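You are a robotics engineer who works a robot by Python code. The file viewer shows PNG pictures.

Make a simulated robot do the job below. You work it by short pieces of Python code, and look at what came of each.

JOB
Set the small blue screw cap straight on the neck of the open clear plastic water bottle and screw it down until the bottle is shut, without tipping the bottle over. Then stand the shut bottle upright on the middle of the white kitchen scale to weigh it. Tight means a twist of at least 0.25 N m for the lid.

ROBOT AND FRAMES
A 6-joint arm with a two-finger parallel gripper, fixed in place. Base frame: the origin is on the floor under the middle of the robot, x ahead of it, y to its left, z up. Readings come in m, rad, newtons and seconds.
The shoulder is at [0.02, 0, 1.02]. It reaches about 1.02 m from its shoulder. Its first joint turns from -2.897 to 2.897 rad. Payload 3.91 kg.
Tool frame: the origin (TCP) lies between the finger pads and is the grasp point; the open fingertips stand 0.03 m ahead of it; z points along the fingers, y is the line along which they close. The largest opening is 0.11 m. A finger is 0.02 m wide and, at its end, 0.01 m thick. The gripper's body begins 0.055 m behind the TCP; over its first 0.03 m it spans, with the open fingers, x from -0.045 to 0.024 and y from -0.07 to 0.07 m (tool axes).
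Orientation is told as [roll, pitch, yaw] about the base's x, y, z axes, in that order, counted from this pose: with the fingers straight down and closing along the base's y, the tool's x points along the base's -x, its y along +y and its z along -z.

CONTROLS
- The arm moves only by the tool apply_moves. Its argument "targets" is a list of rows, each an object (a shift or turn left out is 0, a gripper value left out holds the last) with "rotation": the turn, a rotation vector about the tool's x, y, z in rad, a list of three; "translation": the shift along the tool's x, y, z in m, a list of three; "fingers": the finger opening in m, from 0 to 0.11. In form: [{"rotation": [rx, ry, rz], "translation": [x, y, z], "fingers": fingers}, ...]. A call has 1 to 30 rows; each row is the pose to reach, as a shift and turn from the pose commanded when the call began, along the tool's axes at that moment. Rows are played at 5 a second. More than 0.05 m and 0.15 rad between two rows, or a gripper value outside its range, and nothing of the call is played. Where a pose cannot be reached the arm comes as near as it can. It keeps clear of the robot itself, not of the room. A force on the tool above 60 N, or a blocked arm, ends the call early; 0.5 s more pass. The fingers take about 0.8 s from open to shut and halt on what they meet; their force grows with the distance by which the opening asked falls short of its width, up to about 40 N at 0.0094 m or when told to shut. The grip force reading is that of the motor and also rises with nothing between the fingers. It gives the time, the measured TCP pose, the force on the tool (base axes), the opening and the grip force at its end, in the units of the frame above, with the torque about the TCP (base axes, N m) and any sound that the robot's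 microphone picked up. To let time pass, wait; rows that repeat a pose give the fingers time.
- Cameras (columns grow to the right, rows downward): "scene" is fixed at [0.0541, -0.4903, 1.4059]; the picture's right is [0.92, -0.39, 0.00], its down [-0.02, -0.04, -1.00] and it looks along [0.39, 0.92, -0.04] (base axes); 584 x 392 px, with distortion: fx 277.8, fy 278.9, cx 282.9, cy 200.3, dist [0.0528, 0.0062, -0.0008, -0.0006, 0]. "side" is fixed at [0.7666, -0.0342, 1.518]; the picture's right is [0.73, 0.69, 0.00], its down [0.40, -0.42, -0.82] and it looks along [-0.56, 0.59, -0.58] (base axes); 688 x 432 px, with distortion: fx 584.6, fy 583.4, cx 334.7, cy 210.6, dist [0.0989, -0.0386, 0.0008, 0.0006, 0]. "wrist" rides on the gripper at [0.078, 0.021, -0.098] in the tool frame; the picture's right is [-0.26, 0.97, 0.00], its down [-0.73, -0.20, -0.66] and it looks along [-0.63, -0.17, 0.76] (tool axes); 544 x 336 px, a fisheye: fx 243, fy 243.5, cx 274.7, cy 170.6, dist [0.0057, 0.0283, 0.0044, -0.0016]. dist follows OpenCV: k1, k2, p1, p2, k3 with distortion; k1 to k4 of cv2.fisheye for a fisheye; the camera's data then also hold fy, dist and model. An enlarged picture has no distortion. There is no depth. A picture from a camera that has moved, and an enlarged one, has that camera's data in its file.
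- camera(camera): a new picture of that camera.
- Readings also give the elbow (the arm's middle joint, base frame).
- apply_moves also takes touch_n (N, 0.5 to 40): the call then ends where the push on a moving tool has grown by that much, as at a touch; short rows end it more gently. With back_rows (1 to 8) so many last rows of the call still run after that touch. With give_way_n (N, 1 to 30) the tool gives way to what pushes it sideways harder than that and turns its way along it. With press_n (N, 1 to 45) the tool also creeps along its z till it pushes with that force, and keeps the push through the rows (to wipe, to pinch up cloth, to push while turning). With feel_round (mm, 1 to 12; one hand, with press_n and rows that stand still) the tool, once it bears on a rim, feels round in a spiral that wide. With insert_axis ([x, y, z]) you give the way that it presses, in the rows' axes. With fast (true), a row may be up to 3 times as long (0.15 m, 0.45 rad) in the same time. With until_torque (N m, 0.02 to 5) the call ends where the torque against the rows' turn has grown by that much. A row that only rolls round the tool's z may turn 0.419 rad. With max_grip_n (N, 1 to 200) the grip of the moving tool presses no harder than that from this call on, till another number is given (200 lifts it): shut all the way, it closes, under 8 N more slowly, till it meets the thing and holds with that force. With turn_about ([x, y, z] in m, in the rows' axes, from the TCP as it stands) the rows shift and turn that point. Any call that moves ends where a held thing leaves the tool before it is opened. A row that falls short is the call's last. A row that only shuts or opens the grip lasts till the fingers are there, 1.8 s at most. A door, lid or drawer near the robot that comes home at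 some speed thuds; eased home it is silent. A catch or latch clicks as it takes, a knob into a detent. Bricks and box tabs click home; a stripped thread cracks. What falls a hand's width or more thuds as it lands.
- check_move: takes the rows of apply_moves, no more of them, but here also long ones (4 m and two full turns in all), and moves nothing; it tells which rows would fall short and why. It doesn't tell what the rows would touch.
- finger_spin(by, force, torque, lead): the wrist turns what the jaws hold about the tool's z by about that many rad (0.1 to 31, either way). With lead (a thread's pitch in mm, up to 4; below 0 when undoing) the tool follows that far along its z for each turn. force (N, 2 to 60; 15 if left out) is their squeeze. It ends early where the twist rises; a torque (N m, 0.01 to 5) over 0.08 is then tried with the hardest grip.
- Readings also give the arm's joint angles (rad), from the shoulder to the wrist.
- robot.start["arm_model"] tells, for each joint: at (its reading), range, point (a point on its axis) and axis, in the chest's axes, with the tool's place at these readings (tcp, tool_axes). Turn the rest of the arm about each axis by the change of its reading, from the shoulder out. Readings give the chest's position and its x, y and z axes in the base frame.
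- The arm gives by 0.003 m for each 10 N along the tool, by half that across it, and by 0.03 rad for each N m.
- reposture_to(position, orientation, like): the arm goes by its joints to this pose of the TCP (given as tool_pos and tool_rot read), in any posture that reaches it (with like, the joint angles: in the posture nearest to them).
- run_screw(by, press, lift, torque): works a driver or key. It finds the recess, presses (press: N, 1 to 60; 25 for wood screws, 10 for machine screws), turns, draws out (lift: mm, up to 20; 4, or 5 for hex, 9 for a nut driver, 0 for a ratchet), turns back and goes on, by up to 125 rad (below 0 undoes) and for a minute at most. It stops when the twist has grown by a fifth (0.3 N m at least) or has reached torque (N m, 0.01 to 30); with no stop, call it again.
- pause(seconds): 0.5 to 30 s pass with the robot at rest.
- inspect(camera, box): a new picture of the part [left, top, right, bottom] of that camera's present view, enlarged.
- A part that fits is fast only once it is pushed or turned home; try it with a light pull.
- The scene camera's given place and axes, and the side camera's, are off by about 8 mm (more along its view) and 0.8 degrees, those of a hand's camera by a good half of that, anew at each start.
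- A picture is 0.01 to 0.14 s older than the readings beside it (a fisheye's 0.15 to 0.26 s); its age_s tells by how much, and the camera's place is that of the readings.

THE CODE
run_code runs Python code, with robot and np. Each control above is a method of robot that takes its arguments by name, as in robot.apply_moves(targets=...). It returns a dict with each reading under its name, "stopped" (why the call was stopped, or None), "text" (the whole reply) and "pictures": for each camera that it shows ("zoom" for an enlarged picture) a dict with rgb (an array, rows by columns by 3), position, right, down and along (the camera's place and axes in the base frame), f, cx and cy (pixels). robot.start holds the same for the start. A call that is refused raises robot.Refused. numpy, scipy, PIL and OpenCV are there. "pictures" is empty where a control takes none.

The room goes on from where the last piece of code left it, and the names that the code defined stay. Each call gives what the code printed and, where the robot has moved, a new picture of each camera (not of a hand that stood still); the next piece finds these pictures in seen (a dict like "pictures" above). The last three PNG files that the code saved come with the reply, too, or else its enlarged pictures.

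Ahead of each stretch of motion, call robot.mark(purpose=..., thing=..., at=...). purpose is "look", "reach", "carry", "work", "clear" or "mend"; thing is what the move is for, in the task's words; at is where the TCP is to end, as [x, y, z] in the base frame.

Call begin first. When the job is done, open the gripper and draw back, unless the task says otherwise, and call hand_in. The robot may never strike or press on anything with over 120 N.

Request:
begin()

```text
The code runs in /workdir/runs/start0.
time: 0.0
tool_pos: [0.3362, 0.1503, 1.2502]
tool_rot: [0.001, -0.001, 0.001]
contact_force: [-0.2, -0.3, -0.7]
moment: [0.01, 0.01, -0.02]
finger_gap: 0.1101
grasp_force: 0.0
joint angles: [-0.44, -0.049, 0.0, 1.503, 0.0, 1.688, 0.44]
elbow: [-0.0244, -0.0217, 1.4378]
chest position: [-0.0006, -0.0006, 1.0202]
chest axes: [[1.0, 0.0004, 0.0], [-0.0004, 1.0, 0.0], [0.0, 0.0, 1.0]]
at 0 s; pictures: scene, wrist, side
```

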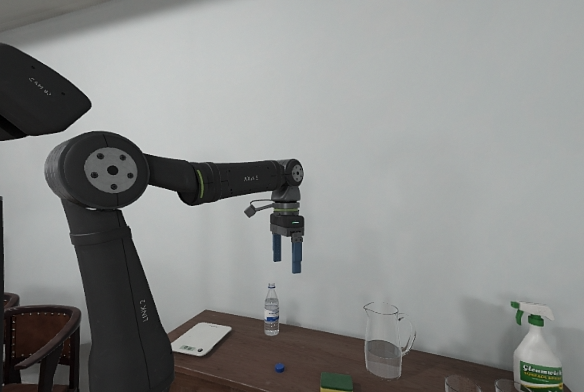

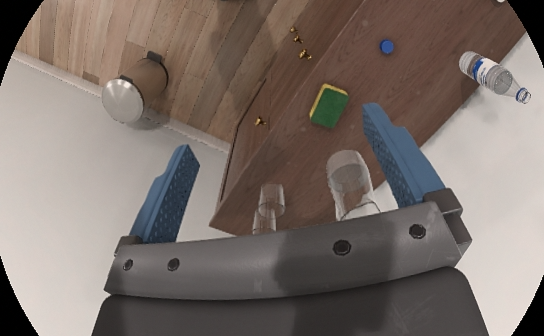

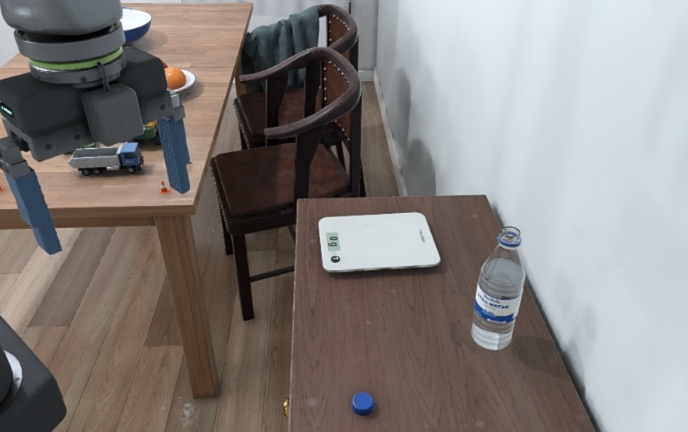

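```python
s=robot.start
print(s.keys())
for k,v in s.items():
    if k not in('pictures',): print(k,v)
for k,p in s['pictures'].items():
    print(k,{a:(b if a!='rgb' else b.shape) for a,b in p.items()})
from PIL import Image
def sv(r,n):
    p=r['pictures']; p=p.get('zoom') or list(p.values())[0]
    Image.fromarray(p['rgb']).save(n); print(n,{a:(b if a!='rgb' else b.shape) for a,b in p.items()}); return p
z1=sv(robot.inspect(camera='side',box=[430,210,570,360]),'a.png')
z2=sv(robot.inspect(camera='scene',box=[235,275,315,380]),'b.png')
z3=sv(robot.inspect(camera='wrist',box=[444,35,544,125]),'c.png')
```

```text
dict_keys(['stopped', 'text', 'time', 'tool_pos', 'tool_rot', 'contact_force', 'moment', 'finger_gap', 'grasp_force', 'joint angles', 'elbow', 'chest position', 'chest axes', 'pictures', 'arm_model'])
stopped None
text time: 0.0
tool_pos: [0.3362, 0.1503, 1.2502]
tool_rot: [0.001, -0.001, 0.001]
contact_force: [-0.2, -0.3, -0.7]
moment: [0.01, 0.01, -0.02]
finger_gap: 0.1101
grasp_force: 0.0
joint angles: [-0.44, -0.049, 0.0, 1.503, 0.0, 1.688, 0.44]
elbow: [-0.0244, -0.0217, 1.4378]
chest position: [-0.0006, -0.0006, 1.0202]
chest axes: [[1.0, 0.0004, 0.0], [-0.0004, 1.0, 0.0], [0.0, 0.0, 1.0]]
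time 0.0
tool_pos [0.3362, 0.1503, 1.2502]
tool_rot [0.001, -0.001, 0.001]
contact_force [-0.2, -0.3, -0.7]
moment [0.01, 0.01, -0.02]
finger_gap 0.1101
grasp_force 0.0
joint angles [-0.44, -0.049, 0.0, 1.503, 0.0, 1.688, 0.44]
elbow [-0.0244, -0.0217, 1.4378]
chest position [-0.0006, -0.0006, 1.0202]
chest axes [[1.0, 0.0004, 0.0], [-0.0004, 1.0, 0.0], [0.0, 0.0, 1.0]]
arm_model {'at': [-0.44, -0.04869, 0.0, 1.50203, 0.0, 1.68808, 0.43947], 'range': [[-2.86234, 2.86234], [-1.46608, 2.05949], [0.0, 0.0], [0.03491, 2.6529], [-2.86234, 2.86234], [-2.00713, 2.00713], [-3.00197, 3.00197]], 'point': [[0.02, 0.0, -0.17], [0.02, 0.0, 0.0], [0.0145, -0.0026, 0.1259], [-0.0256, -0.0215, 0.418], [0.0926, 0.0342, 0.4032], [0.337, 0.1492, 0.4351], [0.337, 0.1492, 0.3651]], 'axis': [[0.0, 0.0, -1.0], [-0.4259, 0.9048, 0.0], [0.0, 0.0, 0.0], [-0.4259, 0.9048, 0.0], [0.8985, 0.423, 0.1171], [-0.4259, 0.9048, 0.0], [0.0001, 0.0, -1.0]], 'slides': [False, False, False, False, False, False, False], 'tcp': [0.337, 0.1492, 0.2301], 'tool_axes': [[-1.0, -0.0006, -0.0001], [-0.0006, 1.0, 0.0], [0.0001, 0.0, -1.0]]}
scene {'position': array([ 0.0541, -0.4903,  1.4059]), 'right': array([ 0.9224, -0.3863,  0.    ]), 'down': array([-0.0169, -0.0403, -0.999 ]), 'along': array([ 0.3859,  0.9215, -0.0437]), 'f': 277.8, 'cx': 282.9, 'cy': 200.3, 'fy': 278.9, 'dist': array([ 0.0528,  0.0062, -0.0008, -0.0006,  0.    ]), 'model': 'radial', 'age_s': 0.026, 'rgb': (392, 584, 3)}
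wrist {'position': array([0.2579, 0.1691, 1.3475]), 'right': array([ 2.553e-01,  9.668e-01, -4.000e-04]), 'down': array([ 0.7303, -0.1926,  0.6554]), 'along': array([ 0.6337, -0.1676, -0.7553]), 'f': 243.0, 'cx': 274.7, 'cy': 170.6, 'fy': 243.5, 'dist': array([ 0.0057,  0.0283,  0.0044, -0.0016]), 'model': 'fisheye', 'age_s': 0.194, 'rgb': (336, 544, 3)}
side {'position': array([ 0.7666, -0.0342,  1.518 ]), 'right': array([0.7257, 0.688 , 0.    ]), 'down': array([ 0.396 , -0.4177, -0.8178]), 'along': array([-0.5626,  0.5935, -0.5756]), 'f': 584.6, 'cx': 334.7, 'cy': 210.6, 'fy': 583.4, 'dist': array([ 0.0989, -0.0386,  0.0008,  0.0006,  0.    ]), 'model': 'radial', 'age_s': 0.022, 'rgb': (432, 688, 3)}
a.png {'position': array([ 0.7666, -0.0342,  1.518 ]), 'right': array([0.7257, 0.688 , 0.    ]), 'down': array([ 0.396 , -0.4177, -0.8178]), 'along': array([-0.5626,  0.5935, -0.5756]), 'f': 1700.0, 'cx': -130.3, 'cy': 1.8, 'age_s': 0.022, 'rgb': (433, 688, 3)}
b.png {'position': array([ 0.0541, -0.4903,  1.4059]), 'right': array([ 0.9224, -0.3863,  0.    ]), 'down': array([-0.0169, -0.0403, -0.999 ]), 'along': array([ 0.3859,  0.9215, -0.0437]), 'f': 1073.0, 'cx': 322.1, 'cy': -286.2, 'age_s': 0.026, 'rgb': (391, 584, 3)}
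c.png {'position': array([0.2579, 0.1691, 1.3475]), 'right': array([ 2.553e-01,  9.668e-01, -4.000e-04]), 'down': array([ 0.7303, -0.1926,  0.6554]), 'along': array([ 0.6337, -0.1676, -0.7553]), 'f': 283.3, 'cx': -63.8, 'cy': 607.5, 'age_s': 0.194, 'rgb': (544, 544, 3)}
at 0 s; pictures: a.png, b.png, c.png
```

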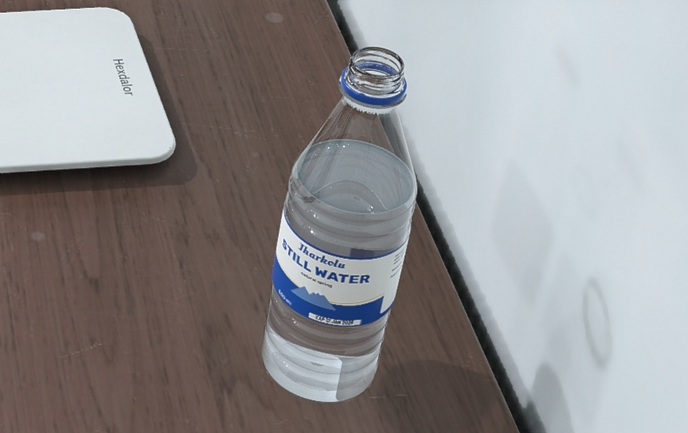

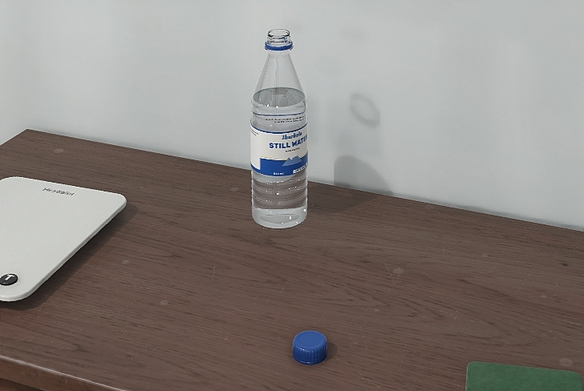

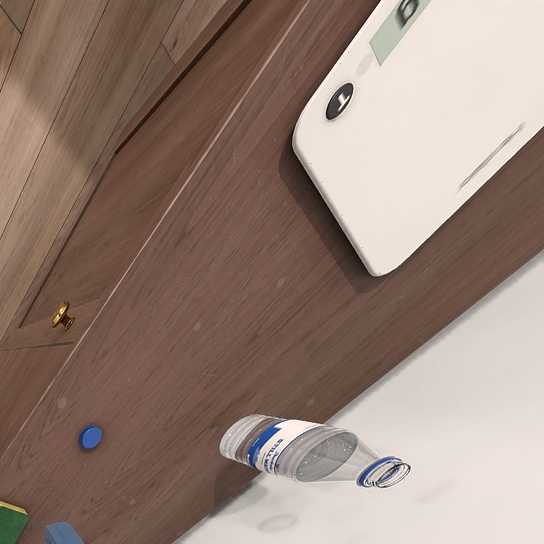

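```python
import cv2
def ray(p,u,v):
    if 'dist' in p:
        K=np.array([[p['f'],0,p['cx']],[0,p.get('fy',p['f']),p['cy']],[0,0,1.]])
        pt=np.array([[[u,v]]],float)
        if p['model']=='fisheye': x,y=cv2.fisheye.undistortPoints(pt,K,np.array(p['dist'],float))[0,0]
        else: x,y=cv2.undistortPoints(pt,K,np.array(p['dist'],float))[0,0]
    else: x,y=(u-p['cx'])/p['f'],(v-p['cy'])/p.get('fy',p['f'])
    d=x*np.array(p['right'])+y*np.array(p['down'])+np.array(p['along'])
    return np.array(p['position']),d/np.linalg.norm(d)
def proj(p,X):
    X=np.atleast_2d(X)-p['position']
    c=np.stack([X@p['right'],X@p['down'],X@p['along']],1)
    K=np.array([[p['f'],0,p['cx']],[0,p.get('fy',p['f']),p['cy']],[0,0,1.]])
    if 'dist' in p:
        if p['model']=='fisheye': return cv2.fisheye.projectPoints(c[None],np.zeros(3),np.zeros(3),K,np.array(p['dist'],float))[0][0]
        return cv2.projectPoints(c,np.zeros(3),np.zeros(3),K,np.array(p['dist'],float))[0][:,0]
    return np.stack([c[:,0]/c[:,2]*K[0,0]+K[0,2],c[:,1]/c[:,2]*K[1,1]+K[1,2]],1)
def tri(*rs):
    A=np.zeros((3,3));b=np.zeros(3)
    for o,d in rs:
        M=np.eye(3)-np.outer(d,d);A+=M;b+=M@o
    X=np.linalg.solve(A,b)
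    return X,[round(float(np.linalg.norm(np.cross(X-o,d))),4) for o,d in rs]
def onz(r,z):
    o,d=r; return o+d*(z-o[2])/d[2]
P=s['pictures']
np.set_printoptions(precision=4,suppress=True)
print('cap',tri(ray(P['side'],362,401),ray(z2,310,340),ray(z3,92,437)))
print('neck',tri(ray(z1,377,62),ray(z2,279,32),ray(z3,394,474)))
c1=sv(robot.inspect(camera='side',box=[305,368,419,431]),'a.png')
c2=sv(robot.inspect(camera='scene',box=[250,346,310,386]),'b.png')
c3=sv(robot.inspect(camera='wrist',box=[360,20,416,76]),'c.png')
```

```text
cap (array([0.417 , 0.3982, 0.788 ]), [0.0052, 0.0027, 0.0052])
neck (array([0.4803, 0.6484, 0.9943]), [0.003, 0.0073, 0.0098])
a.png {'position': array([ 0.7666, -0.0342,  1.518 ]), 'right': array([0.7257, 0.688 , 0.    ]), 'down': array([ 0.396 , -0.4177, -0.8178]), 'along': array([-0.5626,  0.5935, -0.5756]), 'f': 3559.2, 'cx': 179.7, 'cy': -914.2, 'age_s': 0.022, 'rgb': (433, 688, 3)}
b.png {'position': array([ 0.0541, -0.4903,  1.4059]), 'right': array([ 0.9224, -0.3863,  0.    ]), 'down': array([-0.0169, -0.0403, -0.999 ]), 'along': array([ 0.3859,  0.9215, -0.0437]), 'f': 2741.1, 'cx': 319.3, 'cy': -1403.3, 'age_s': 0.026, 'rgb': (391, 584, 3)}
c.png {'position': array([0.2579, 0.1691, 1.3475]), 'right': array([ 0.2553,  0.9668, -0.0004]), 'down': array([ 0.7303, -0.1926,  0.6554]), 'along': array([ 0.6337, -0.1676, -0.7553]), 'f': 1449.6, 'cx': -553.4, 'cy': 1161.8, 'age_s': 0.194, 'rgb': (544, 544, 3)}
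at 0 s; pictures: a.png, b.png, c.png
```

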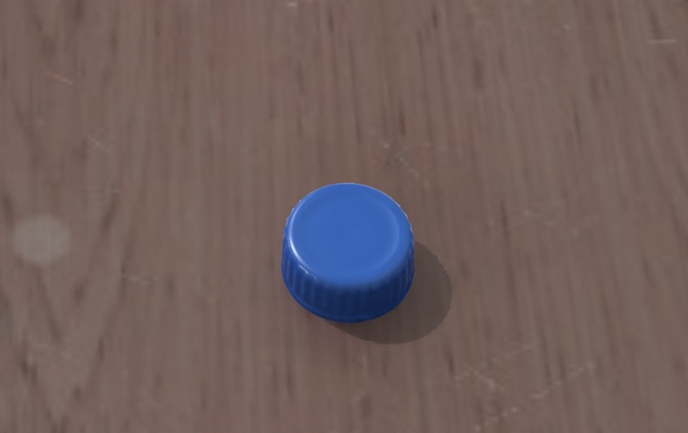

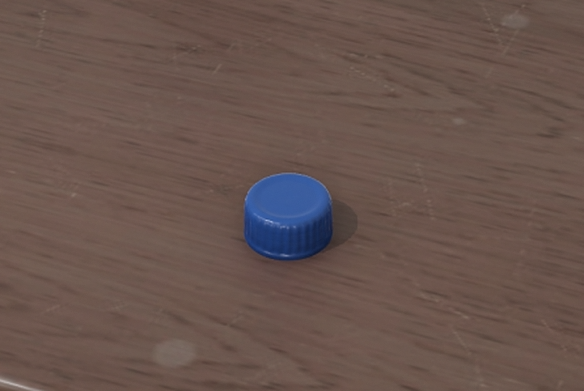

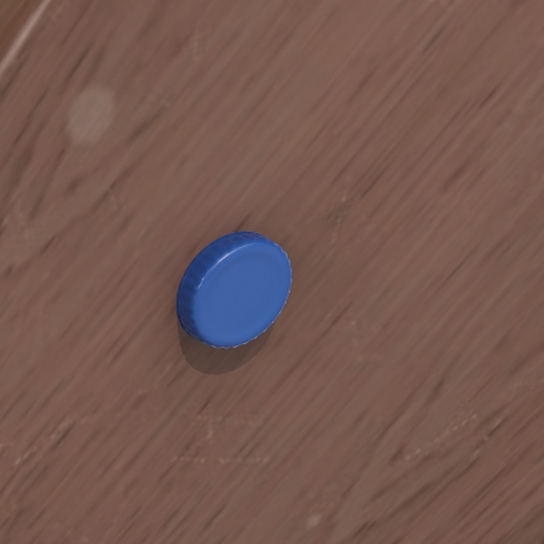

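```python
n1=sv(robot.inspect(camera='side',box=[470,215,550,265]),'a.png')
n2=sv(robot.inspect(camera='scene',box=[242,275,302,340]),'b.png')
n3=sv(robot.inspect(camera='wrist',box=[505,78,540,113]),'c.png')
```

```text
a.png {'position': array([ 0.7666, -0.0342,  1.518 ]), 'right': array([0.7257, 0.688 , 0.    ]), 'down': array([ 0.396 , -0.4177, -0.8178]), 'along': array([-0.5626,  0.5935, -0.5756]), 'f': 5086.2, 'cx': -1165.2, 'cy': -37.6, 'age_s': 0.022, 'rgb': (433, 688, 3)}
b.png {'position': array([ 0.0541, -0.4903,  1.4059]), 'right': array([ 0.9224, -0.3863,  0.    ]), 'down': array([-0.0169, -0.0403, -0.999 ]), 'along': array([ 0.3859,  0.9215, -0.0437]), 'f': 1715.3, 'cx': 359.0, 'cy': -457.4, 'age_s': 0.026, 'rgb': (391, 584, 3)}
c.png {'position': array([0.2579, 0.1691, 1.3475]), 'right': array([ 0.2553,  0.9668, -0.0004]), 'down': array([ 0.7303, -0.1926,  0.6554]), 'along': array([ 0.6337, -0.1676, -0.7553]), 'f': 1095.0, 'cx': -1480.1, 'cy': 809.1, 'age_s': 0.194, 'rgb': (544, 544, 3)}
at 0 s; pictures: a.png, b.png, c.png
```

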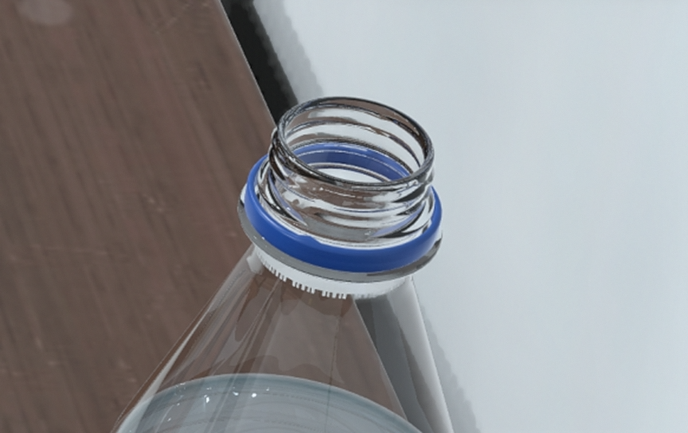

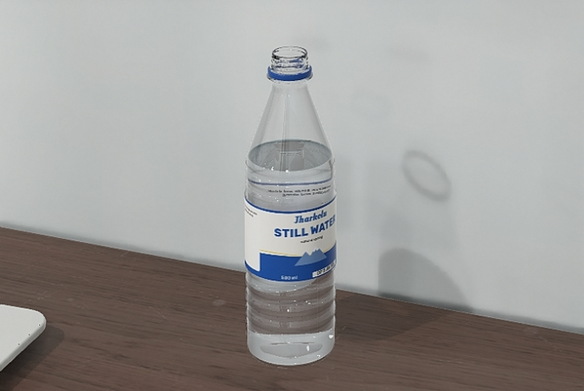

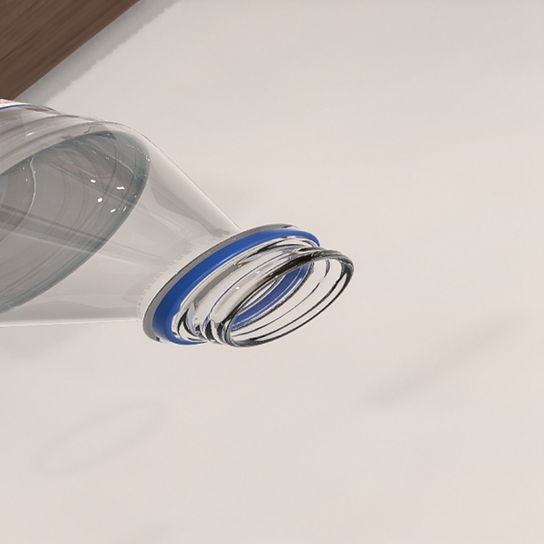

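```python
print('cap',tri(ray(c1,348,234),ray(c2,288,197),ray(c3,242,295)))
print('neck',tri(ray(n1,356,141),ray(n2,289,51),ray(n3,290,298)))
print('wall shadow',tri(ray(z1,596,307),ray(n2,427,172),ray(z3,276,522)))
for uv in [(297,199),(485,195),(590,431),(289,431)]: print(uv,onz(ray(P['side'],*uv),0.772))
g1=sv(robot.inspect(camera='scene',box=[225,190,345,280]),'a.png')
g2=sv(robot.inspect(camera='side',box=[0,20,240,270]),'b.png')
g3=sv(robot.inspect(camera='side',box=[280,180,520,330]),'c.png')
```

```text
cap (array([0.4178, 0.3984, 0.7879]), [0.0046, 0.0035, 0.0053])
neck (array([0.4807, 0.6488, 0.9946]), [0.003, 0.008, 0.0106])
wall shadow (array([0.6074, 0.6885, 0.8713]), [0.0041, 0.0082, 0.0078])
(297, 199) [-0.0566  0.7093  0.772 ]
(485, 195) [0.2442 1.0169 0.772 ]
(590, 431) [0.6736 0.5895 0.772 ]
(289, 431) [0.3673 0.292  0.772 ]
a.png {'position': array([ 0.0541, -0.4903,  1.4059]), 'right': array([ 0.9224, -0.3863,  0.    ]), 'down': array([-0.0169, -0.0403, -0.999 ]), 'along': array([ 0.3859,  0.9215, -0.0437]), 'f': 1217.3, 'cx': 282.7, 'cy': 44.9, 'age_s': 0.026, 'rgb': (391, 584, 3)}
b.png {'position': array([ 0.7666, -0.0342,  1.518 ]), 'right': array([0.7257, 0.688 , 0.    ]), 'down': array([ 0.396 , -0.4177, -0.8178]), 'along': array([-0.5626,  0.5935, -0.5756]), 'f': 1020.2, 'cx': 613.3, 'cy': 329.6, 'age_s': 0.022, 'rgb': (433, 688, 3)}
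c.png {'position': array([ 0.7666, -0.0342,  1.518 ]), 'right': array([0.7257, 0.688 , 0.    ]), 'down': array([ 0.396 , -0.4177, -0.8178]), 'along': array([-0.5626,  0.5935, -0.5756]), 'f': 1689.0, 'cx': 157.9, 'cy': 88.8, 'age_s': 0.022, 'rgb': (433, 688, 3)}
at 0 s; pictures: a.png, b.png, c.png
```

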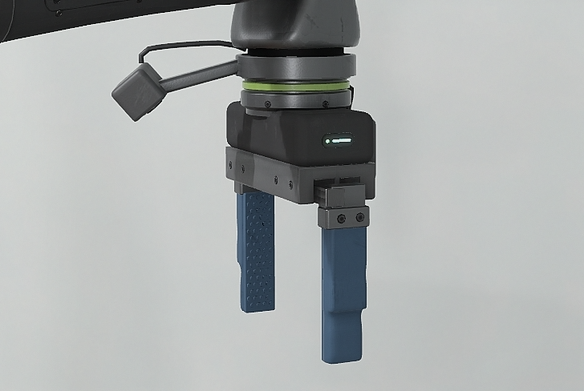

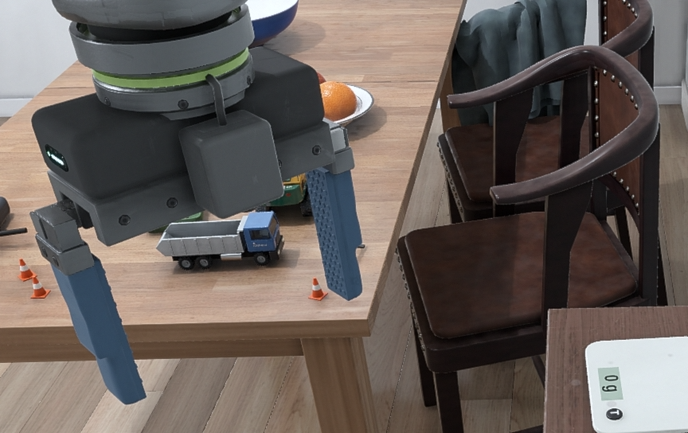

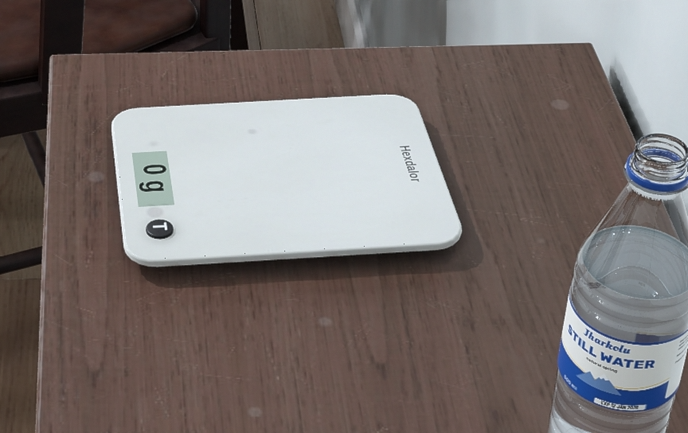

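```python
from scipy.spatial.transform import Rotation as Rot
R0=np.diag([-1.,1,-1])
def Rof(rpy): return Rot.from_euler('xyz',rpy).as_matrix()@R0
def zoom(cam,box):
    return robot.inspect(camera=cam,box=[int(round(b)) for b in box])['pictures']['zoom']
tiles={}
tiles['w0']=[zoom('wrist',b) for b in [[330,10,420,100],[390,0,480,90],[270,70,370,170],[440,10,520,90],[230,130,330,230]]]
tiles['side']=[zoom('side',b) for b in [[285,310,480,431],[400,310,595,431],[285,190,480,311],[340,240,535,361]]]
tiles['scene']=[zoom('scene',b) for b in [[165,310,285,390],[240,315,350,391],[320,320,430,391]]]
f_scene0=sv(robot.inspect(camera='scene',box=[255,235,320,278]),'a.png')
f_side0a=zoom('side',[0,195,110,265]); f_side0b=zoom('side',[125,135,235,205])
Image.fromarray(np.vstack([f_side0a['rgb'],f_side0b['rgb']])).save('b.png')
f_w0a=zoom('wrist',[140,135,220,215]); f_w0b=zoom('wrist',[345,90,425,170])
Image.fromarray(np.hstack([f_w0a['rgb'],f_w0b['rgb']])).save('c.png')
def tips(r,gap=None):
    g=(r['finger_gap'] if gap is None else gap)/2
    L=np.array([[x,sg*(g+t),0.03] for sg in(-1,1) for t in (0,0.01) for x in(-0.01,0.01)])
    return L@Rof(r['tool_rot']).T+r['tool_pos']
for p in (f_scene0,f_side0a,f_side0b,f_w0a,f_w0b): print(proj(p,tips(s)).round(0).tolist())
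print('sponge',tri(ray(P['scene'],336,381),ray(P['wrist'],329,106)))
print('pitcher',onz(ray(P['scene'],383,368),0.772))
```

```text
a.png {'position': array([ 0.0541, -0.4903,  1.4059]), 'right': array([ 0.9224, -0.3863,  0.    ]), 'down': array([-0.0169, -0.0403, -0.999 ]), 'along': array([ 0.3859,  0.9215, -0.0437]), 'f': 2499.2, 'cx': 250.4, 'cy': -306.8, 'age_s': 0.026, 'rgb': (391, 584, 3)}
[[414.0, 287.0], [346.0, 296.0], [431.0, 297.0], [362.0, 306.0], [253.0, 193.0], [191.0, 200.0], [240.0, 186.0], [180.0, 192.0]]
[[429.0, 271.0], [359.0, 209.0], [356.0, 305.0], [287.0, 241.0], [1125.0, -56.0], [1049.0, -105.0], [1181.0, -82.0], [1104.0, -130.0]]
[[-320.0, 640.0], [-389.0, 579.0], [-392.0, 674.0], [-460.0, 611.0], [371.0, 316.0], [295.0, 268.0], [425.0, 290.0], [350.0, 243.0]]
[[451.0, 204.0], [370.0, 68.0], [375.0, 220.0], [289.0, 87.0], [1405.0, -2.0], [1404.0, -176.0], [1504.0, -23.0], [1512.0, -202.0]]
[[-738.0, 482.0], [-810.0, 360.0], [-806.0, 497.0], [-884.0, 377.0], [122.0, 297.0], [120.0, 140.0], [211.0, 278.0], [218.0, 117.0]]
sponge (array([0.5367, 0.2325, 0.8125]), [0.0018, 0.0018])
pitcher [0.7587 0.276  0.772 ]
at 0 s; pictures: a.png, b.png, c.png
```

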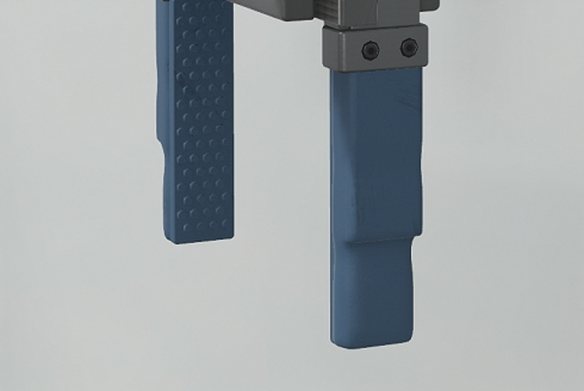

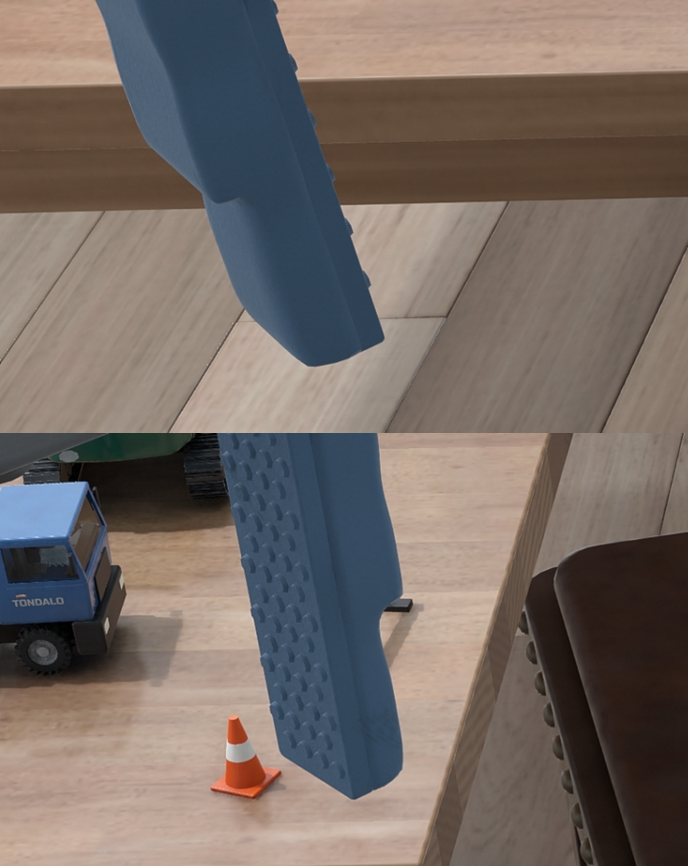

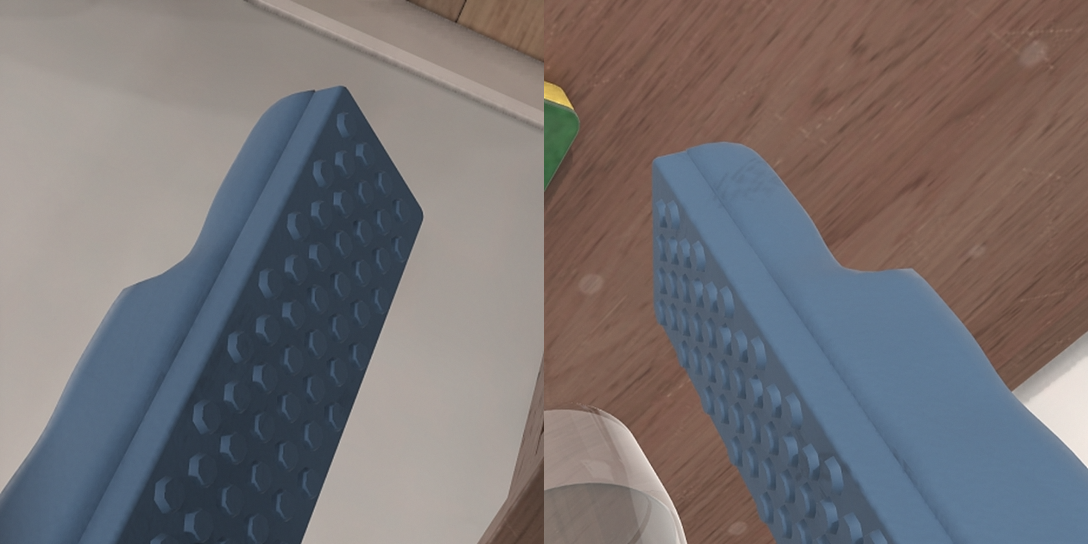

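```python
from scipy.optimize import least_squares
CAM={'scene':0,'side':1,'wrist':2}
cor=np.zeros((3,6))
def fix(p,cam,c=None):
    c=(cor if c is None else c)[CAM[cam]]
    A=np.stack([p['right'],p['down'],p['along']],1)
    U,_,Vt=np.linalg.svd(A);A=U@Vt
    B=A@Rot.from_rotvec(c[3:]).as_matrix()
    q=dict(p);q.update(position=p['position']+A@c[:3],right=B[:,0],down=B[:,1],along=B[:,2]);return q
# finger corner observations: cam,pic,reading,side,x,uv
FO=[('scene',f_scene0,s,1,-1,(233,238)),('scene',f_scene0,s,1,1,(174,244)),('scene',f_scene0,s,-1,1,(331,341)),
('side',f_side0a,s,-1,-1,(385,341)),('side',f_side0b,s,1,-1,(353,366)),('side',f_side0b,s,1,1,(279,320)),
('wrist',f_w0a,s,-1,-1,(424,217)),('wrist',f_w0a,s,-1,1,(344,85)),('wrist',f_w0b,s,1,-1,(110,311)),('wrist',f_w0b,s,1,1,(109,161))]
PO={'cap':[('side',c1,(348,234)),('scene',c2,(288,197)),('wrist',c3,(242,295))],
'neck':[('side',n1,(356,141)),('scene',n2,(289,51)),('wrist',n3,(290,298))]}
MM=[] # plane matches: camA,picA,uvA,camB,picB,uvB
def rays(p,uv):
    d=((uv[:,0]-p['cx'])/p['f'])[:,None]*p['right']+((uv[:,1]-p['cy'])/p['f'])[:,None]*p['down']+p['along'];return d
def plane(p,uv,z):
    d=rays(p,uv);return p['position']+d*((z-p['position'][2])/d[:,2])[:,None]
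ZT=0.772
def BA(verbose=True):
    global cor,ZT,PT,FG
    names=list(PO)
    def res(x,det=False):
        c=x[:18].reshape(3,6);z=x[18];fg=x[19:22];pts=x[22:].reshape(-1,3)
        out=[(c/np.array([[.006,.006,.01,.01,.01,.01]]*2+[[.003,.003,.004,.006,.006,.006]])).ravel(),fg/np.array([.0007,.001,.0007])]
        f=[]
        for cam,p,r,sg,sx,uv in FO:
            X=Rof(r['tool_rot'])@np.array([sx*(0.01+fg[0]),sg*(r['finger_gap']/2+fg[1]),0.03+fg[2]])+r['tool_pos']
            q=fix(p,cam,c);f.append((proj(q,X)[0]-uv)/p['f']*((X-q['position'])@q['along'])/0.0005)
        out.append(np.ravel(f));f=[]
        for n,X in zip(names,pts):
            for cam,p,uv in PO[n]:
                q=fix(p,cam,c);f.append((proj(q,X)[0]-uv)/p['f']*((X-q['position'])@q['along'])/0.0005)
        out.append(np.ravel(f))
        for ca,pa,ua,cb,pb,ub in MM:
            out.append(((plane(fix(pa,ca,c),ua,z)-plane(fix(pb,cb,c),ub,z))[:,:2]/0.0005/max(1,np.sqrt(len(ua)/5))).ravel())
        return out if det else np.concatenate(out)
    p0=[tri(*[ray(fix(p,c),*uv) for c,p,uv in PO[n]])[0] for n in names]
    o=least_squares(res,np.r_[cor.ravel(),ZT,0,0,0,np.ravel(p0)],loss='soft_l1',x_scale=0.001)
    cor=o.x[:18].reshape(3,6);ZT=o.x[18];FG=o.x[19:22];PT=dict(zip(names,o.x[22:].reshape(-1,3)))
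    if verbose:
        d=res(o.x,True);print(cor,'\nZT',ZT,'FG',FG,PT);print('finger res mm',(d[2]*.5).round(1));print('pt res',(d[3]*.5).round(1))
        print('plane rms',[(len(e)//2,round(float(np.sqrt(np.median(e**2))*.5*max(1,np.sqrt(len(e)/10))),2)) for e in d[4:]])
BA()
RES=0.0005;GX=np.arange(0.0,0.8,RES);GY=np.arange(0.1,1.0,RES)
def rect(p,cam):
    q=fix(p,cam);X,Y=np.meshgrid(GX,GY)
    W=np.stack([X.ravel(),Y.ravel(),np.full(X.size,ZT)],1)
    uv=proj(q,W).reshape(*X.shape,2).astype(np.float32)
    uv[((W-q['position'])@q['along']).reshape(X.shape)<0.02]=-10
    im=cv2.remap(p['rgb'],uv[...,0],uv[...,1],cv2.INTER_LINEAR)
    return im,uv
def prep(p,cam):
    im,uv=rect(p,cam);f=im.astype(np.float32)
    m=(f[...,0]>f[...,2]*1.08)&(f[...,0]>40)&(f[...,0]<175)&(f[...,0]>f[...,1]*1.05)
    X,Y=np.meshgrid(GX,GY);m&=(X*.705+Y*.709>0.485)&(X*.705+Y*.709<0.88)
    g=np.log(f.mean(2)+5);g=cv2.GaussianBlur(g,(0,0),1.5)-cv2.GaussianBlur(g,(0,0),8)
    return dict(g=g,m=cv2.erode(m.astype(np.uint8),np.ones((15,15))),uv=uv,p=p,cam=cam,im=im)
def match(A,B,h=30,sr=14,step=40,th=0.6):
    ua=[];ub=[];ds=[]
    mm=cv2.erode(A['m']&B['m'],np.ones((2*h+1,2*h+1)))
    for i in range(h+sr,len(GY)-h-sr,step):
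        for j in range(h+sr,len(GX)-h-sr,step):
            if not mm[i,j]:continue
            r=cv2.matchTemplate(B['g'][i-h-sr:i+h+sr+1,j-h-sr:j+h+sr+1],A['g'][i-h:i+h+1,j-h:j+h+1],cv2.TM_CCOEFF_NORMED)
            a,b=np.unravel_index(r.argmax(),r.shape)
            if r[a,b]<th or min(a,b)==0 or max(a,b)==2*sr:continue
            H=np.array([[r[a,b+1]+r[a,b-1]-2*r[a,b],(r[a+1,b+1]+r[a-1,b-1]-r[a+1,b-1]-r[a-1,b+1])/4],[0,r[a+1,b]+r[a-1,b]-2*r[a,b]]]);H[1,0]=H[0,1]
            d=-np.linalg.solve(H,[(r[a,b+1]-r[a,b-1])/2,(r[a+1,b]-r[a-1,b])/2])
            if abs(d).max()>1.5:continue
            x=j+b-sr+d[0];y=i+a-sr+d[1]
            ua.append(A['uv'][i,j]);ub.append([cv2.getRectSubPix(np.ascontiguousarray(B['uv'][int(y)-2:int(y)+4,int(x)-2:int(x)+4,k]),(1,1),(float(x-int(x)+2),float(y-int(y)+2)))[0,0] for k in(0,1)]);ds.append([x-j,y-i])
    return np.array(ua,float),np.array(ub,float),np.array(ds)
PR={k:[prep(p,'wrist' if k[0]=='w' else k) for p in v] for k,v in tiles.items()}
def addm(ka,kb):
    for A in PR[ka]:
        for B in PR[kb]:
            ua,ub,ds=match(A,B)
            if len(ua)>=3: MM.append((A['cam'],A['p'],ua,B['cam'],B['p'],ub));print(ka,kb,len(ua),np.median(ds,0)*.5,ds.std(0)*.5)
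addm('w0','side');addm('w0','scene');addm('side','scene')
BA()
```

```text
[[ 0.0021 -0.0037 -0.0031  0.0131  0.0056  0.0066]
 [-0.0014 -0.0022  0.0118  0.0105  0.002   0.005 ]
 [ 0.0026 -0.0026  0.0007 -0.0046 -0.0019 -0.0022]] 
ZT 0.5767263731254477 FG [-0.0004  0.0006 -0.    ] {'cap': array([0.4158, 0.3923, 0.8112]), 'neck': array([0.4784, 0.6344, 1.0128])}
finger res mm [ 0.2 -0.2  0.2  0.  -0.3  0.1 -0.1 -0.2  0.   0.2  0.   0.   0.   0.
  0.   0.2  0.1 -0.1 -0.  -0.2]
pt res [ 0.  -0.1  0.   0.1 -0.   0.   0.   0.  -0.1 -0.  -0.   0. ]
plane rms []
side scene 5 [-0.3537 -1.4956] [4.2023 3.3179]
[[ 0.0012 -0.0014  0.0002  0.0152  0.0058  0.0014]
 [-0.0024 -0.0052  0.015   0.0059  0.0018  0.0015]
 [ 0.0026 -0.0034  0.0015 -0.0096 -0.002  -0.0017]] 
ZT 0.5803954138588967 FG [-0.0004  0.0002 -0.0001] {'cap': array([0.4172, 0.3901, 0.8145]), 'neck': array([0.4781, 0.63  , 1.0152])}
finger res mm [ 0.2 -0.1  0.2 -0.  -0.3  0.1 -0.2 -0.1  0.1  0.2  0.  -0.1  0.1 -0.
  0.   0.2  0.  -0.1 -0.  -0.2]
pt res [ 0.1 -0.1 -0.1  0.  -0.1  0.1 -0.   0.  -0.   0.   0.   0.1]
plane rms [(5, 3.47)]
at 0 s; pictures: none, as the robot has not moved
```

```python
MM.clear();BA(False);ZT=PT['cap'][2]-0.016
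PR={k:[prep(p,'wrist' if k[0]=='w' else k) for p in v] for k,v in tiles.items()}
addm('w0','side');addm('w0','scene');addm('side','scene')
BA()
```

```text
w0 side 30 [-3.0943  0.6277] [0.2972 0.1602]
w0 side 10 [-3.4495  0.7924] [0.1253 0.0882]
w0 side 88 [-2.9659  0.4484] [0.3669 0.5019]
w0 side 60 [-3.3435  0.8496] [0.4024 0.4968]
w0 side 46 [-3.0813  0.0289] [0.2224 0.2573]
w0 side 98 [-2.6566  0.676 ] [0.3539 0.4851]
w0 side 45 [-3.0455  0.9546] [0.3705 0.4982]
w0 side 38 [-2.8931 -0.3503] [0.4787 0.3712]
w0 side 79 [-2.9302  0.0094] [0.2877 0.51  ]
w0 scene 19 [0.9335 4.3489] [0.1519 0.158 ]
w0 scene 75 [0.5806 4.0578] [0.3082 0.2452]
w0 scene 92 [0.8384 4.1203] [0.2582 0.2879]
w0 scene 121 [0.5726 3.905 ] [0.3572 0.4019]
w0 scene 13 [0.7397 3.5514] [0.1452 0.0581]
w0 scene 178 [1.0011 4.3596] [0.3558 0.5814]
w0 scene 129 [0.8716 4.1804] [0.3634 0.495 ]
w0 scene 5 [0.9355 3.3518] [0.0411 0.0972]
side scene 80 [3.7846 3.8876] [0.1521 0.3336]
side scene 81 [3.7141 3.5462] [0.1081 0.3385]
side scene 23 [3.8348 3.5635] [0.4086 0.4113]
side scene 70 [3.7684 2.8671] [0.1302 0.5312]
side scene 50 [3.7922 4.7845] [0.2406 0.6744]
side scene 76 [3.8571 4.0796] [0.1422 0.3677]
side scene 35 [3.8182 3.6893] [0.1041 0.2066]
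[[ 0.0008 -0.0022  0.0008  0.0138  0.0065  0.0029]
 [-0.0008 -0.0018  0.0136  0.0105 -0.0002  0.0077]
 [ 0.0029 -0.0032  0.0009 -0.0088 -0.0037 -0.004 ]] 
ZT 0.8027210906026463 FG [-0.0004  0.0004 -0.0001] {'cap': array([0.4161, 0.3889, 0.8148]), 'neck': array([0.4782, 0.6306, 1.0139])}
finger res mm [ 0.1 -0.3  0.1 -0.2 -0.2  0.1 -0.1  0.   0.   0.2 -0.   0.1  0.1 -0.2
  0.1  0.1  0.  -0.1 -0.  -0.2]
pt res [ 0.1 -0.1 -0.2  0.  -0.2  0.1 -0.  -0.3 -0.3  0.4  0.   0.5]
plane rms [(30, 0.15), (10, 0.2), (88, 0.05), (60, 0.06), (46, 0.1), (98, 0.21), (45, 0.24), (38, 0.07), (79, 0.09), (19, 0.09), (75, 0.13), (92, 0.06), (121, 0.08), (13, 0.04), (178, 0.16), (129, 0.18), (5, 0.09), (80, 0.08), (81, 0.07), (23, 0.06), (70, 0.08), (50, 0.09), (76, 0.06), (35, 0.08)]
at 0 s; pictures: none, as the robot has not moved
```

```python
w,e=tri(ray(fix(z1,'side'),596,307),ray(fix(n2,'scene'),427,172),ray(fix(z3,'wrist'),276,522));print(w,e)
E=[onz(ray(fix(P['side'],'side'),*uv),ZT) for uv in [(297,199),(485,195),(590,431),(289,431)]];print(E)
t=E[2]-E[1];nw=np.array([-t[1],t[0],0]);nw/=np.linalg.norm(nw);print(nw,'edge',(E[1]-PT['neck'])@nw,'wall',(w-PT['neck'])@nw)
for uv in [(111,95),(135,122),(146,62)]:
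    o,d=ray(fix(g1,'scene'),*uv)
    for y in(0.165,0.19):
        X=o+d*(y-o[1])/d[1];print(uv,X-s['tool_pos'],np.linalg.norm((X-s['tool_pos'])[:2]))
last=s
def rows_for(path,r=None):
    r=r or last;Rc=Rof(r['tool_rot']);pc=np.array(r['tool_pos']);out=[]
    for p,R,f in path:
        d={'translation':(Rc.T@(p-pc)).tolist(),'rotation':Rot.from_matrix(Rc.T@R).as_rotvec().tolist()}
        if f is not None:d['fingers']=float(f)
        out.append(d)
    return out
def ease(n): 
    u=np.arange(1,n+1)/n;return u*u*(3-2*u)
def go(path,**k):
    global last
    last=robot.apply_moves(targets=rows_for(path),**k);print(last['text']);return last
def bez(Ps,u):
    Ps=[np.array(p,float) for p in Ps]
    while len(Ps)>1:Ps=[a*(1-u)+b*u for a,b in zip(Ps,Ps[1:])]
    return Ps[0]
hov=np.r_[PT['cap'][:2],0.875]
path=[(bez([s['tool_pos'],hov+[-0.01,-0.03,0.17],hov],u),Rof([0,0,1.65*u]),0.11+(0.052-0.11)*min(1,u*1.3)) for u in ease(18)]
print(robot.check_move(targets=rows_for(path))['text'])
```

```text
[0.5997 0.6654 0.8971] [0.0048, 0.0025, 0.0033]
[array([-0.0431,  0.6981,  0.8027]), array([0.2506, 0.9904, 0.8027]), array([0.663 , 0.572 , 0.8027]), array([0.3681, 0.2904, 0.8027])]
[0.7122 0.7019 0.    ] edge 0.09054042927984234 wall 0.11104146617647434
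(111, 95) [-0.1049  0.0147  0.1104] 0.10594301073028028
(111, 95) [-0.0982  0.0397  0.1085] 0.10591740145125204
(135, 122) [-0.0913  0.0147  0.0949] 0.09248906740836423
(135, 122) [-0.0841  0.0397  0.0925] 0.0929736770747719
(146, 62) [-0.0847  0.0147  0.1282] 0.08601223084604384
(146, 62) [-0.0773  0.0397  0.1271] 0.08685786556468228
every row is in reach
at 0 s; pictures: scene, wrist, side
```

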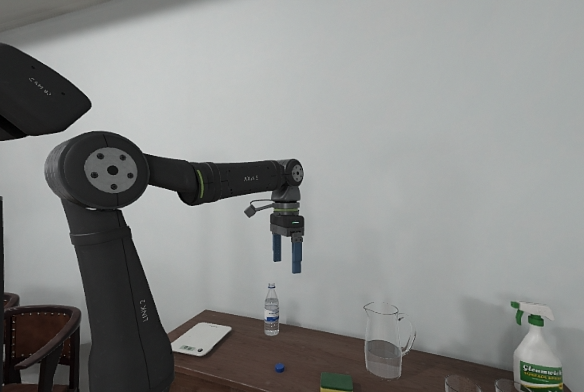

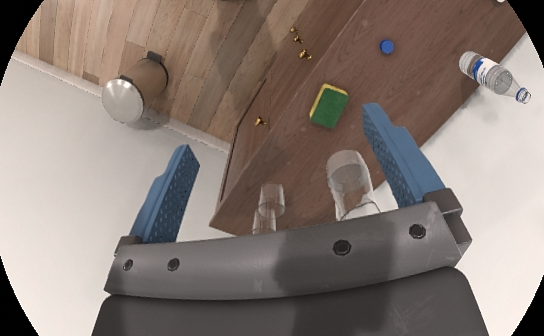

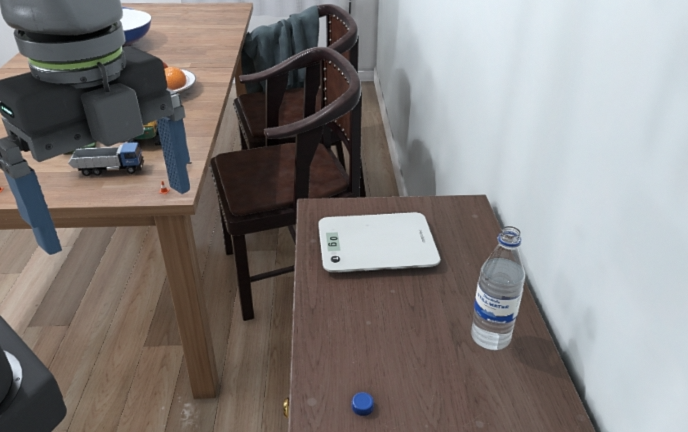

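```python
robot.mark(purpose='reach',thing='small blue screw cap',at=[float(hov[0]),float(hov[1]),0.835])
path=[(bez([s['tool_pos'],hov+[-0.01,-0.03,0.17],hov],u),Rof([0,0,1.75*u]),0.11+(0.052-0.11)*min(1,u*1.3)) for u in ease(18)]
r1=go(path)
tiles['w1']=[zoom('wrist',b) for b in [[130,20,290,180],[260,20,420,180],[200,80,350,230]]]
def zat(cam,X,w,h=None):
    p=robot.camera(camera=cam)['pictures'][cam];u,v=proj(fix(p,cam),X)[0];H,W=p['rgb'].shape[:2]
    h=h or (w if cam=='wrist' else w*H/W)
    u=np.clip(u,w/2,W-1-w/2);v=np.clip(v,h/2,H-1-h/2)
    return zoom(cam,[u-w/2,v-h/2,u+w/2,v+h/2])
def save(p,n,cam=None,pts=None):
    im=p['rgb'].copy()
    if pts is not None:
        for u,v in proj(fix(p,cam),pts): 
            if abs(u)<5000 and abs(v)<5000: cv2.circle(im,(int(round(u*16)),int(round(v*16))),16,(255,0,0),-1,cv2.LINE_AA,4)
    Image.fromarray(im).save(n)
def circ(c,r,n=24,R=np.eye(3)):
    a=np.arange(n)*2*np.pi/n;return np.array(c)+np.stack([r*np.cos(a),r*np.sin(a),0*a],1)@R.T
X=PT['cap']+[0,0,0.02]
h_scene=zat('scene',X,45);h_side=zat('side',X,110);h_w=zat('wrist',X,130)
pts=np.vstack([tips(last),PT['cap']])
for p,n,c in((h_scene,'a.png','scene'),(h_side,'b.png','side'),(h_w,'c.png','wrist')):
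    save(p,n,c,pts);print(c,proj(fix(p,c),pts).round(0).tolist())
```

```text
time: 4.1
tool_pos: [0.4182, 0.3869, 0.8751]
tool_rot: [0.007, 0.003, 1.744]
contact_force: [0.7, 0.0, -0.4]
moment: [-0.01, -0.01, -0.01]
finger_gap: 0.0511
grasp_force: 0.0
joint angles: [-0.773, 0.738, 0.0, 1.501, 0.0, 0.909, -0.972]
elbow: [0.2061, 0.181, 1.3519]
joints allow a turn about the tool's z of: [3.84, -1.92]
chest position: [-0.0006, -0.0006, 1.0202]
chest axes: [[1.0, 0.0, 0.0], [0.0, 1.0, 0.0], [0.0, 0.0, 1.0]]
scene [[363.0, 114.0], [404.0, 150.0], [393.0, 103.0], [435.0, 138.0], [200.0, 173.0], [240.0, 211.0], [167.0, 186.0], [207.0, 224.0], [293.0, 271.0]]
side [[468.0, 219.0], [422.0, 283.0], [508.0, 240.0], [463.0, 304.0], [271.0, 118.0], [224.0, 178.0], [234.0, 98.0], [186.0, 158.0], [342.0, 275.0]]
wrist [[131.0, 391.0], [85.0, 294.0], [77.0, 402.0], [27.0, 307.0], [430.0, 329.0], [409.0, 219.0], [493.0, 316.0], [477.0, 204.0], [275.0, 229.0]]
at 4 s; pictures: scene, wrist, side, a.png, b.png, c.png
```

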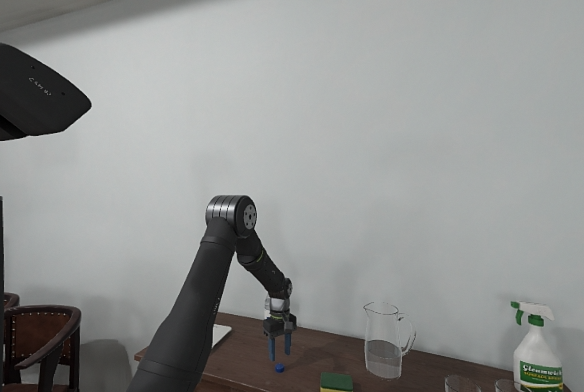

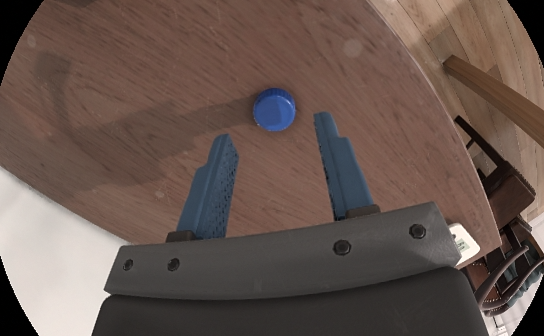

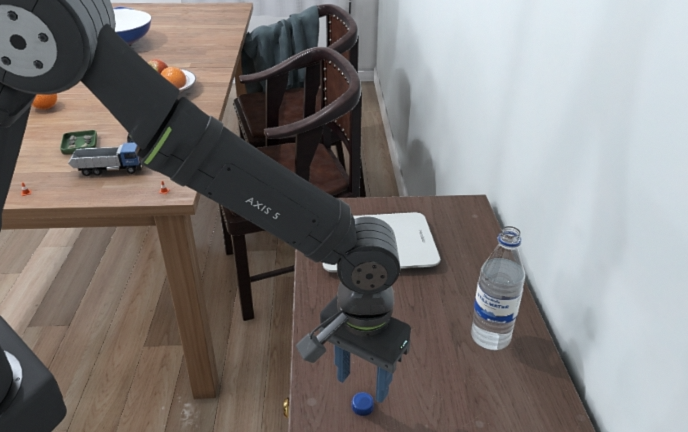

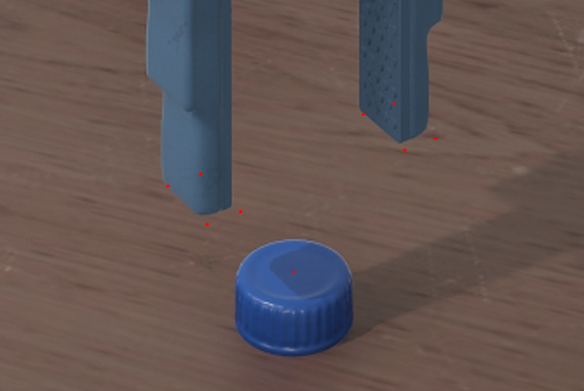

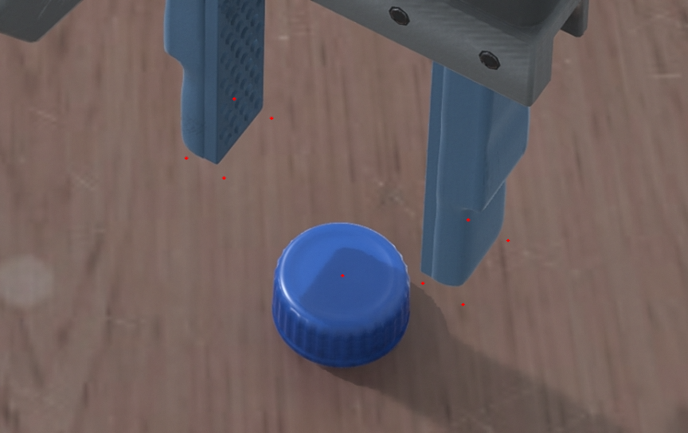

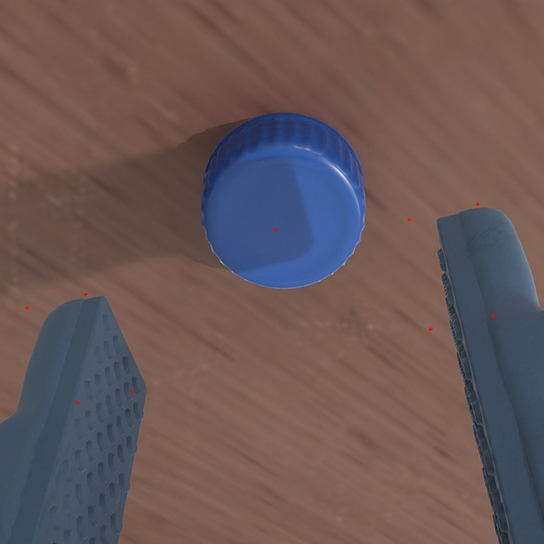

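```python
r=robot.camera(camera='wrist');print(r.keys(),r['text'])
pw=P['wrist'];Rs=Rof(s['tool_rot'])
def camR(p):
    A=np.stack([p['right'],p['down'],p['along']],1);U,_,Vt=np.linalg.svd(A);return U@Vt
HC_R=Rs.T@camR(pw);HC_t=Rs.T@(pw['position']-s['tool_pos']);print(HC_t,HC_R)
pw1=r1['pictures']['wrist'];R1=Rof(r1['tool_rot']);print(R1.T@(pw1['position']-r1['tool_pos']),R1.T@camR(pw1))
def pose_from(p,gap=None):
    R=camR(p)@HC_R.T;return {'tool_pos':p['position']-R@HC_t,'tool_rot':Rot.from_matrix(R@R0.T).as_euler('xyz'),'finger_gap':gap or last['finger_gap']}
for p in [pw1]+tiles['w1']+[h_w,r['pictures']['wrist']]:print(pose_from(p))
```

```text
dict_keys(['stopped', 'text', 'taken', 'pictures']) taken
[ 0.0782  0.019  -0.0974] [[-0.2563 -0.7308 -0.6327]
 [ 0.9666 -0.1927 -0.169 ]
 [ 0.0016 -0.6549  0.7557]]
Traceback (most recent call last):
  File "code10", line 6, in <module>
    pw1=r1['pictures']['wrist'];R1=Rof(r1['tool_rot']);print(R1.T@(pw1['position']-r1['tool_pos']),R1.T@camR(pw1))
        ~~~~~~~~~~~~~~^^^^^^^^^
KeyError: 'wrist'
at 4 s; pictures: none, as the robot has not moved
```

```python
def pose_from(p,gap=None):
    R=camR(p)@HC_R.T;return {'tool_pos':p['position']-R@HC_t,'tool_rot':Rot.from_matrix(R@R0.T).as_euler('xyz'),'finger_gap':gap or last['finger_gap']}
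for p in tiles['w1']+[h_w,r['pictures']['wrist'],seen['wrist']]:print(pose_from(p))
print(r1['pictures'].keys())
am=s['arm_model']
def fk(q):
    p=np.array(am['tcp']);R=np.array(am['tool_axes']).T
    for i in range(6,-1,-1):
        if i==2:continue
        a=np.array(am['axis'][i]);Q=Rot.from_rotvec(a/np.linalg.norm(a)*(q[i]-am['at'][i])).as_matrix();o=np.array(am['point'][i])
        p=Q@(p-o)+o;R=Q@R
    return p+s['chest position'],Rot.from_matrix(R@R0.T).as_euler('xyz')
print(fk(r1['joint angles']),fk(s['joint angles']))
c=robot.check_move(targets=[{'translation':[0,0,0.01]}]);print(c.keys(),c['text'])
```

```text
{'tool_pos': array([0.4148, 0.387 , 0.8749]), 'tool_rot': array([0.0046, 0.0012, 1.7433]), 'finger_gap': 0.0511}
{'tool_pos': array([0.4148, 0.387 , 0.8749]), 'tool_rot': array([0.0046, 0.0012, 1.7433]), 'finger_gap': 0.0511}
{'tool_pos': array([0.4148, 0.387 , 0.8749]), 'tool_rot': array([0.0046, 0.0012, 1.7433]), 'finger_gap': 0.0511}
{'tool_pos': array([0.4148, 0.387 , 0.8749]), 'tool_rot': array([0.0046, 0.0012, 1.7433]), 'finger_gap': 0.0511}
{'tool_pos': array([0.4148, 0.387 , 0.8749]), 'tool_rot': array([0.0046, 0.0012, 1.7433]), 'finger_gap': 0.0511}
{'tool_pos': array([0.4148, 0.387 , 0.8749]), 'tool_rot': array([0.0046, 0.0012, 1.7433]), 'finger_gap': 0.0511}
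dict_keys([])
(array([0.4163, 0.3865, 0.8747]), array([0.0053, 0.0037, 1.7451])) (array([0.3362, 0.1485, 1.25  ]), array([-0.0002,  0.0004,  0.0001]))
dict_keys(['stopped', 'text', 'every row is in reach', 'pictures']) every row is in reach
at 4 s; pictures: scene, wrist, side
```

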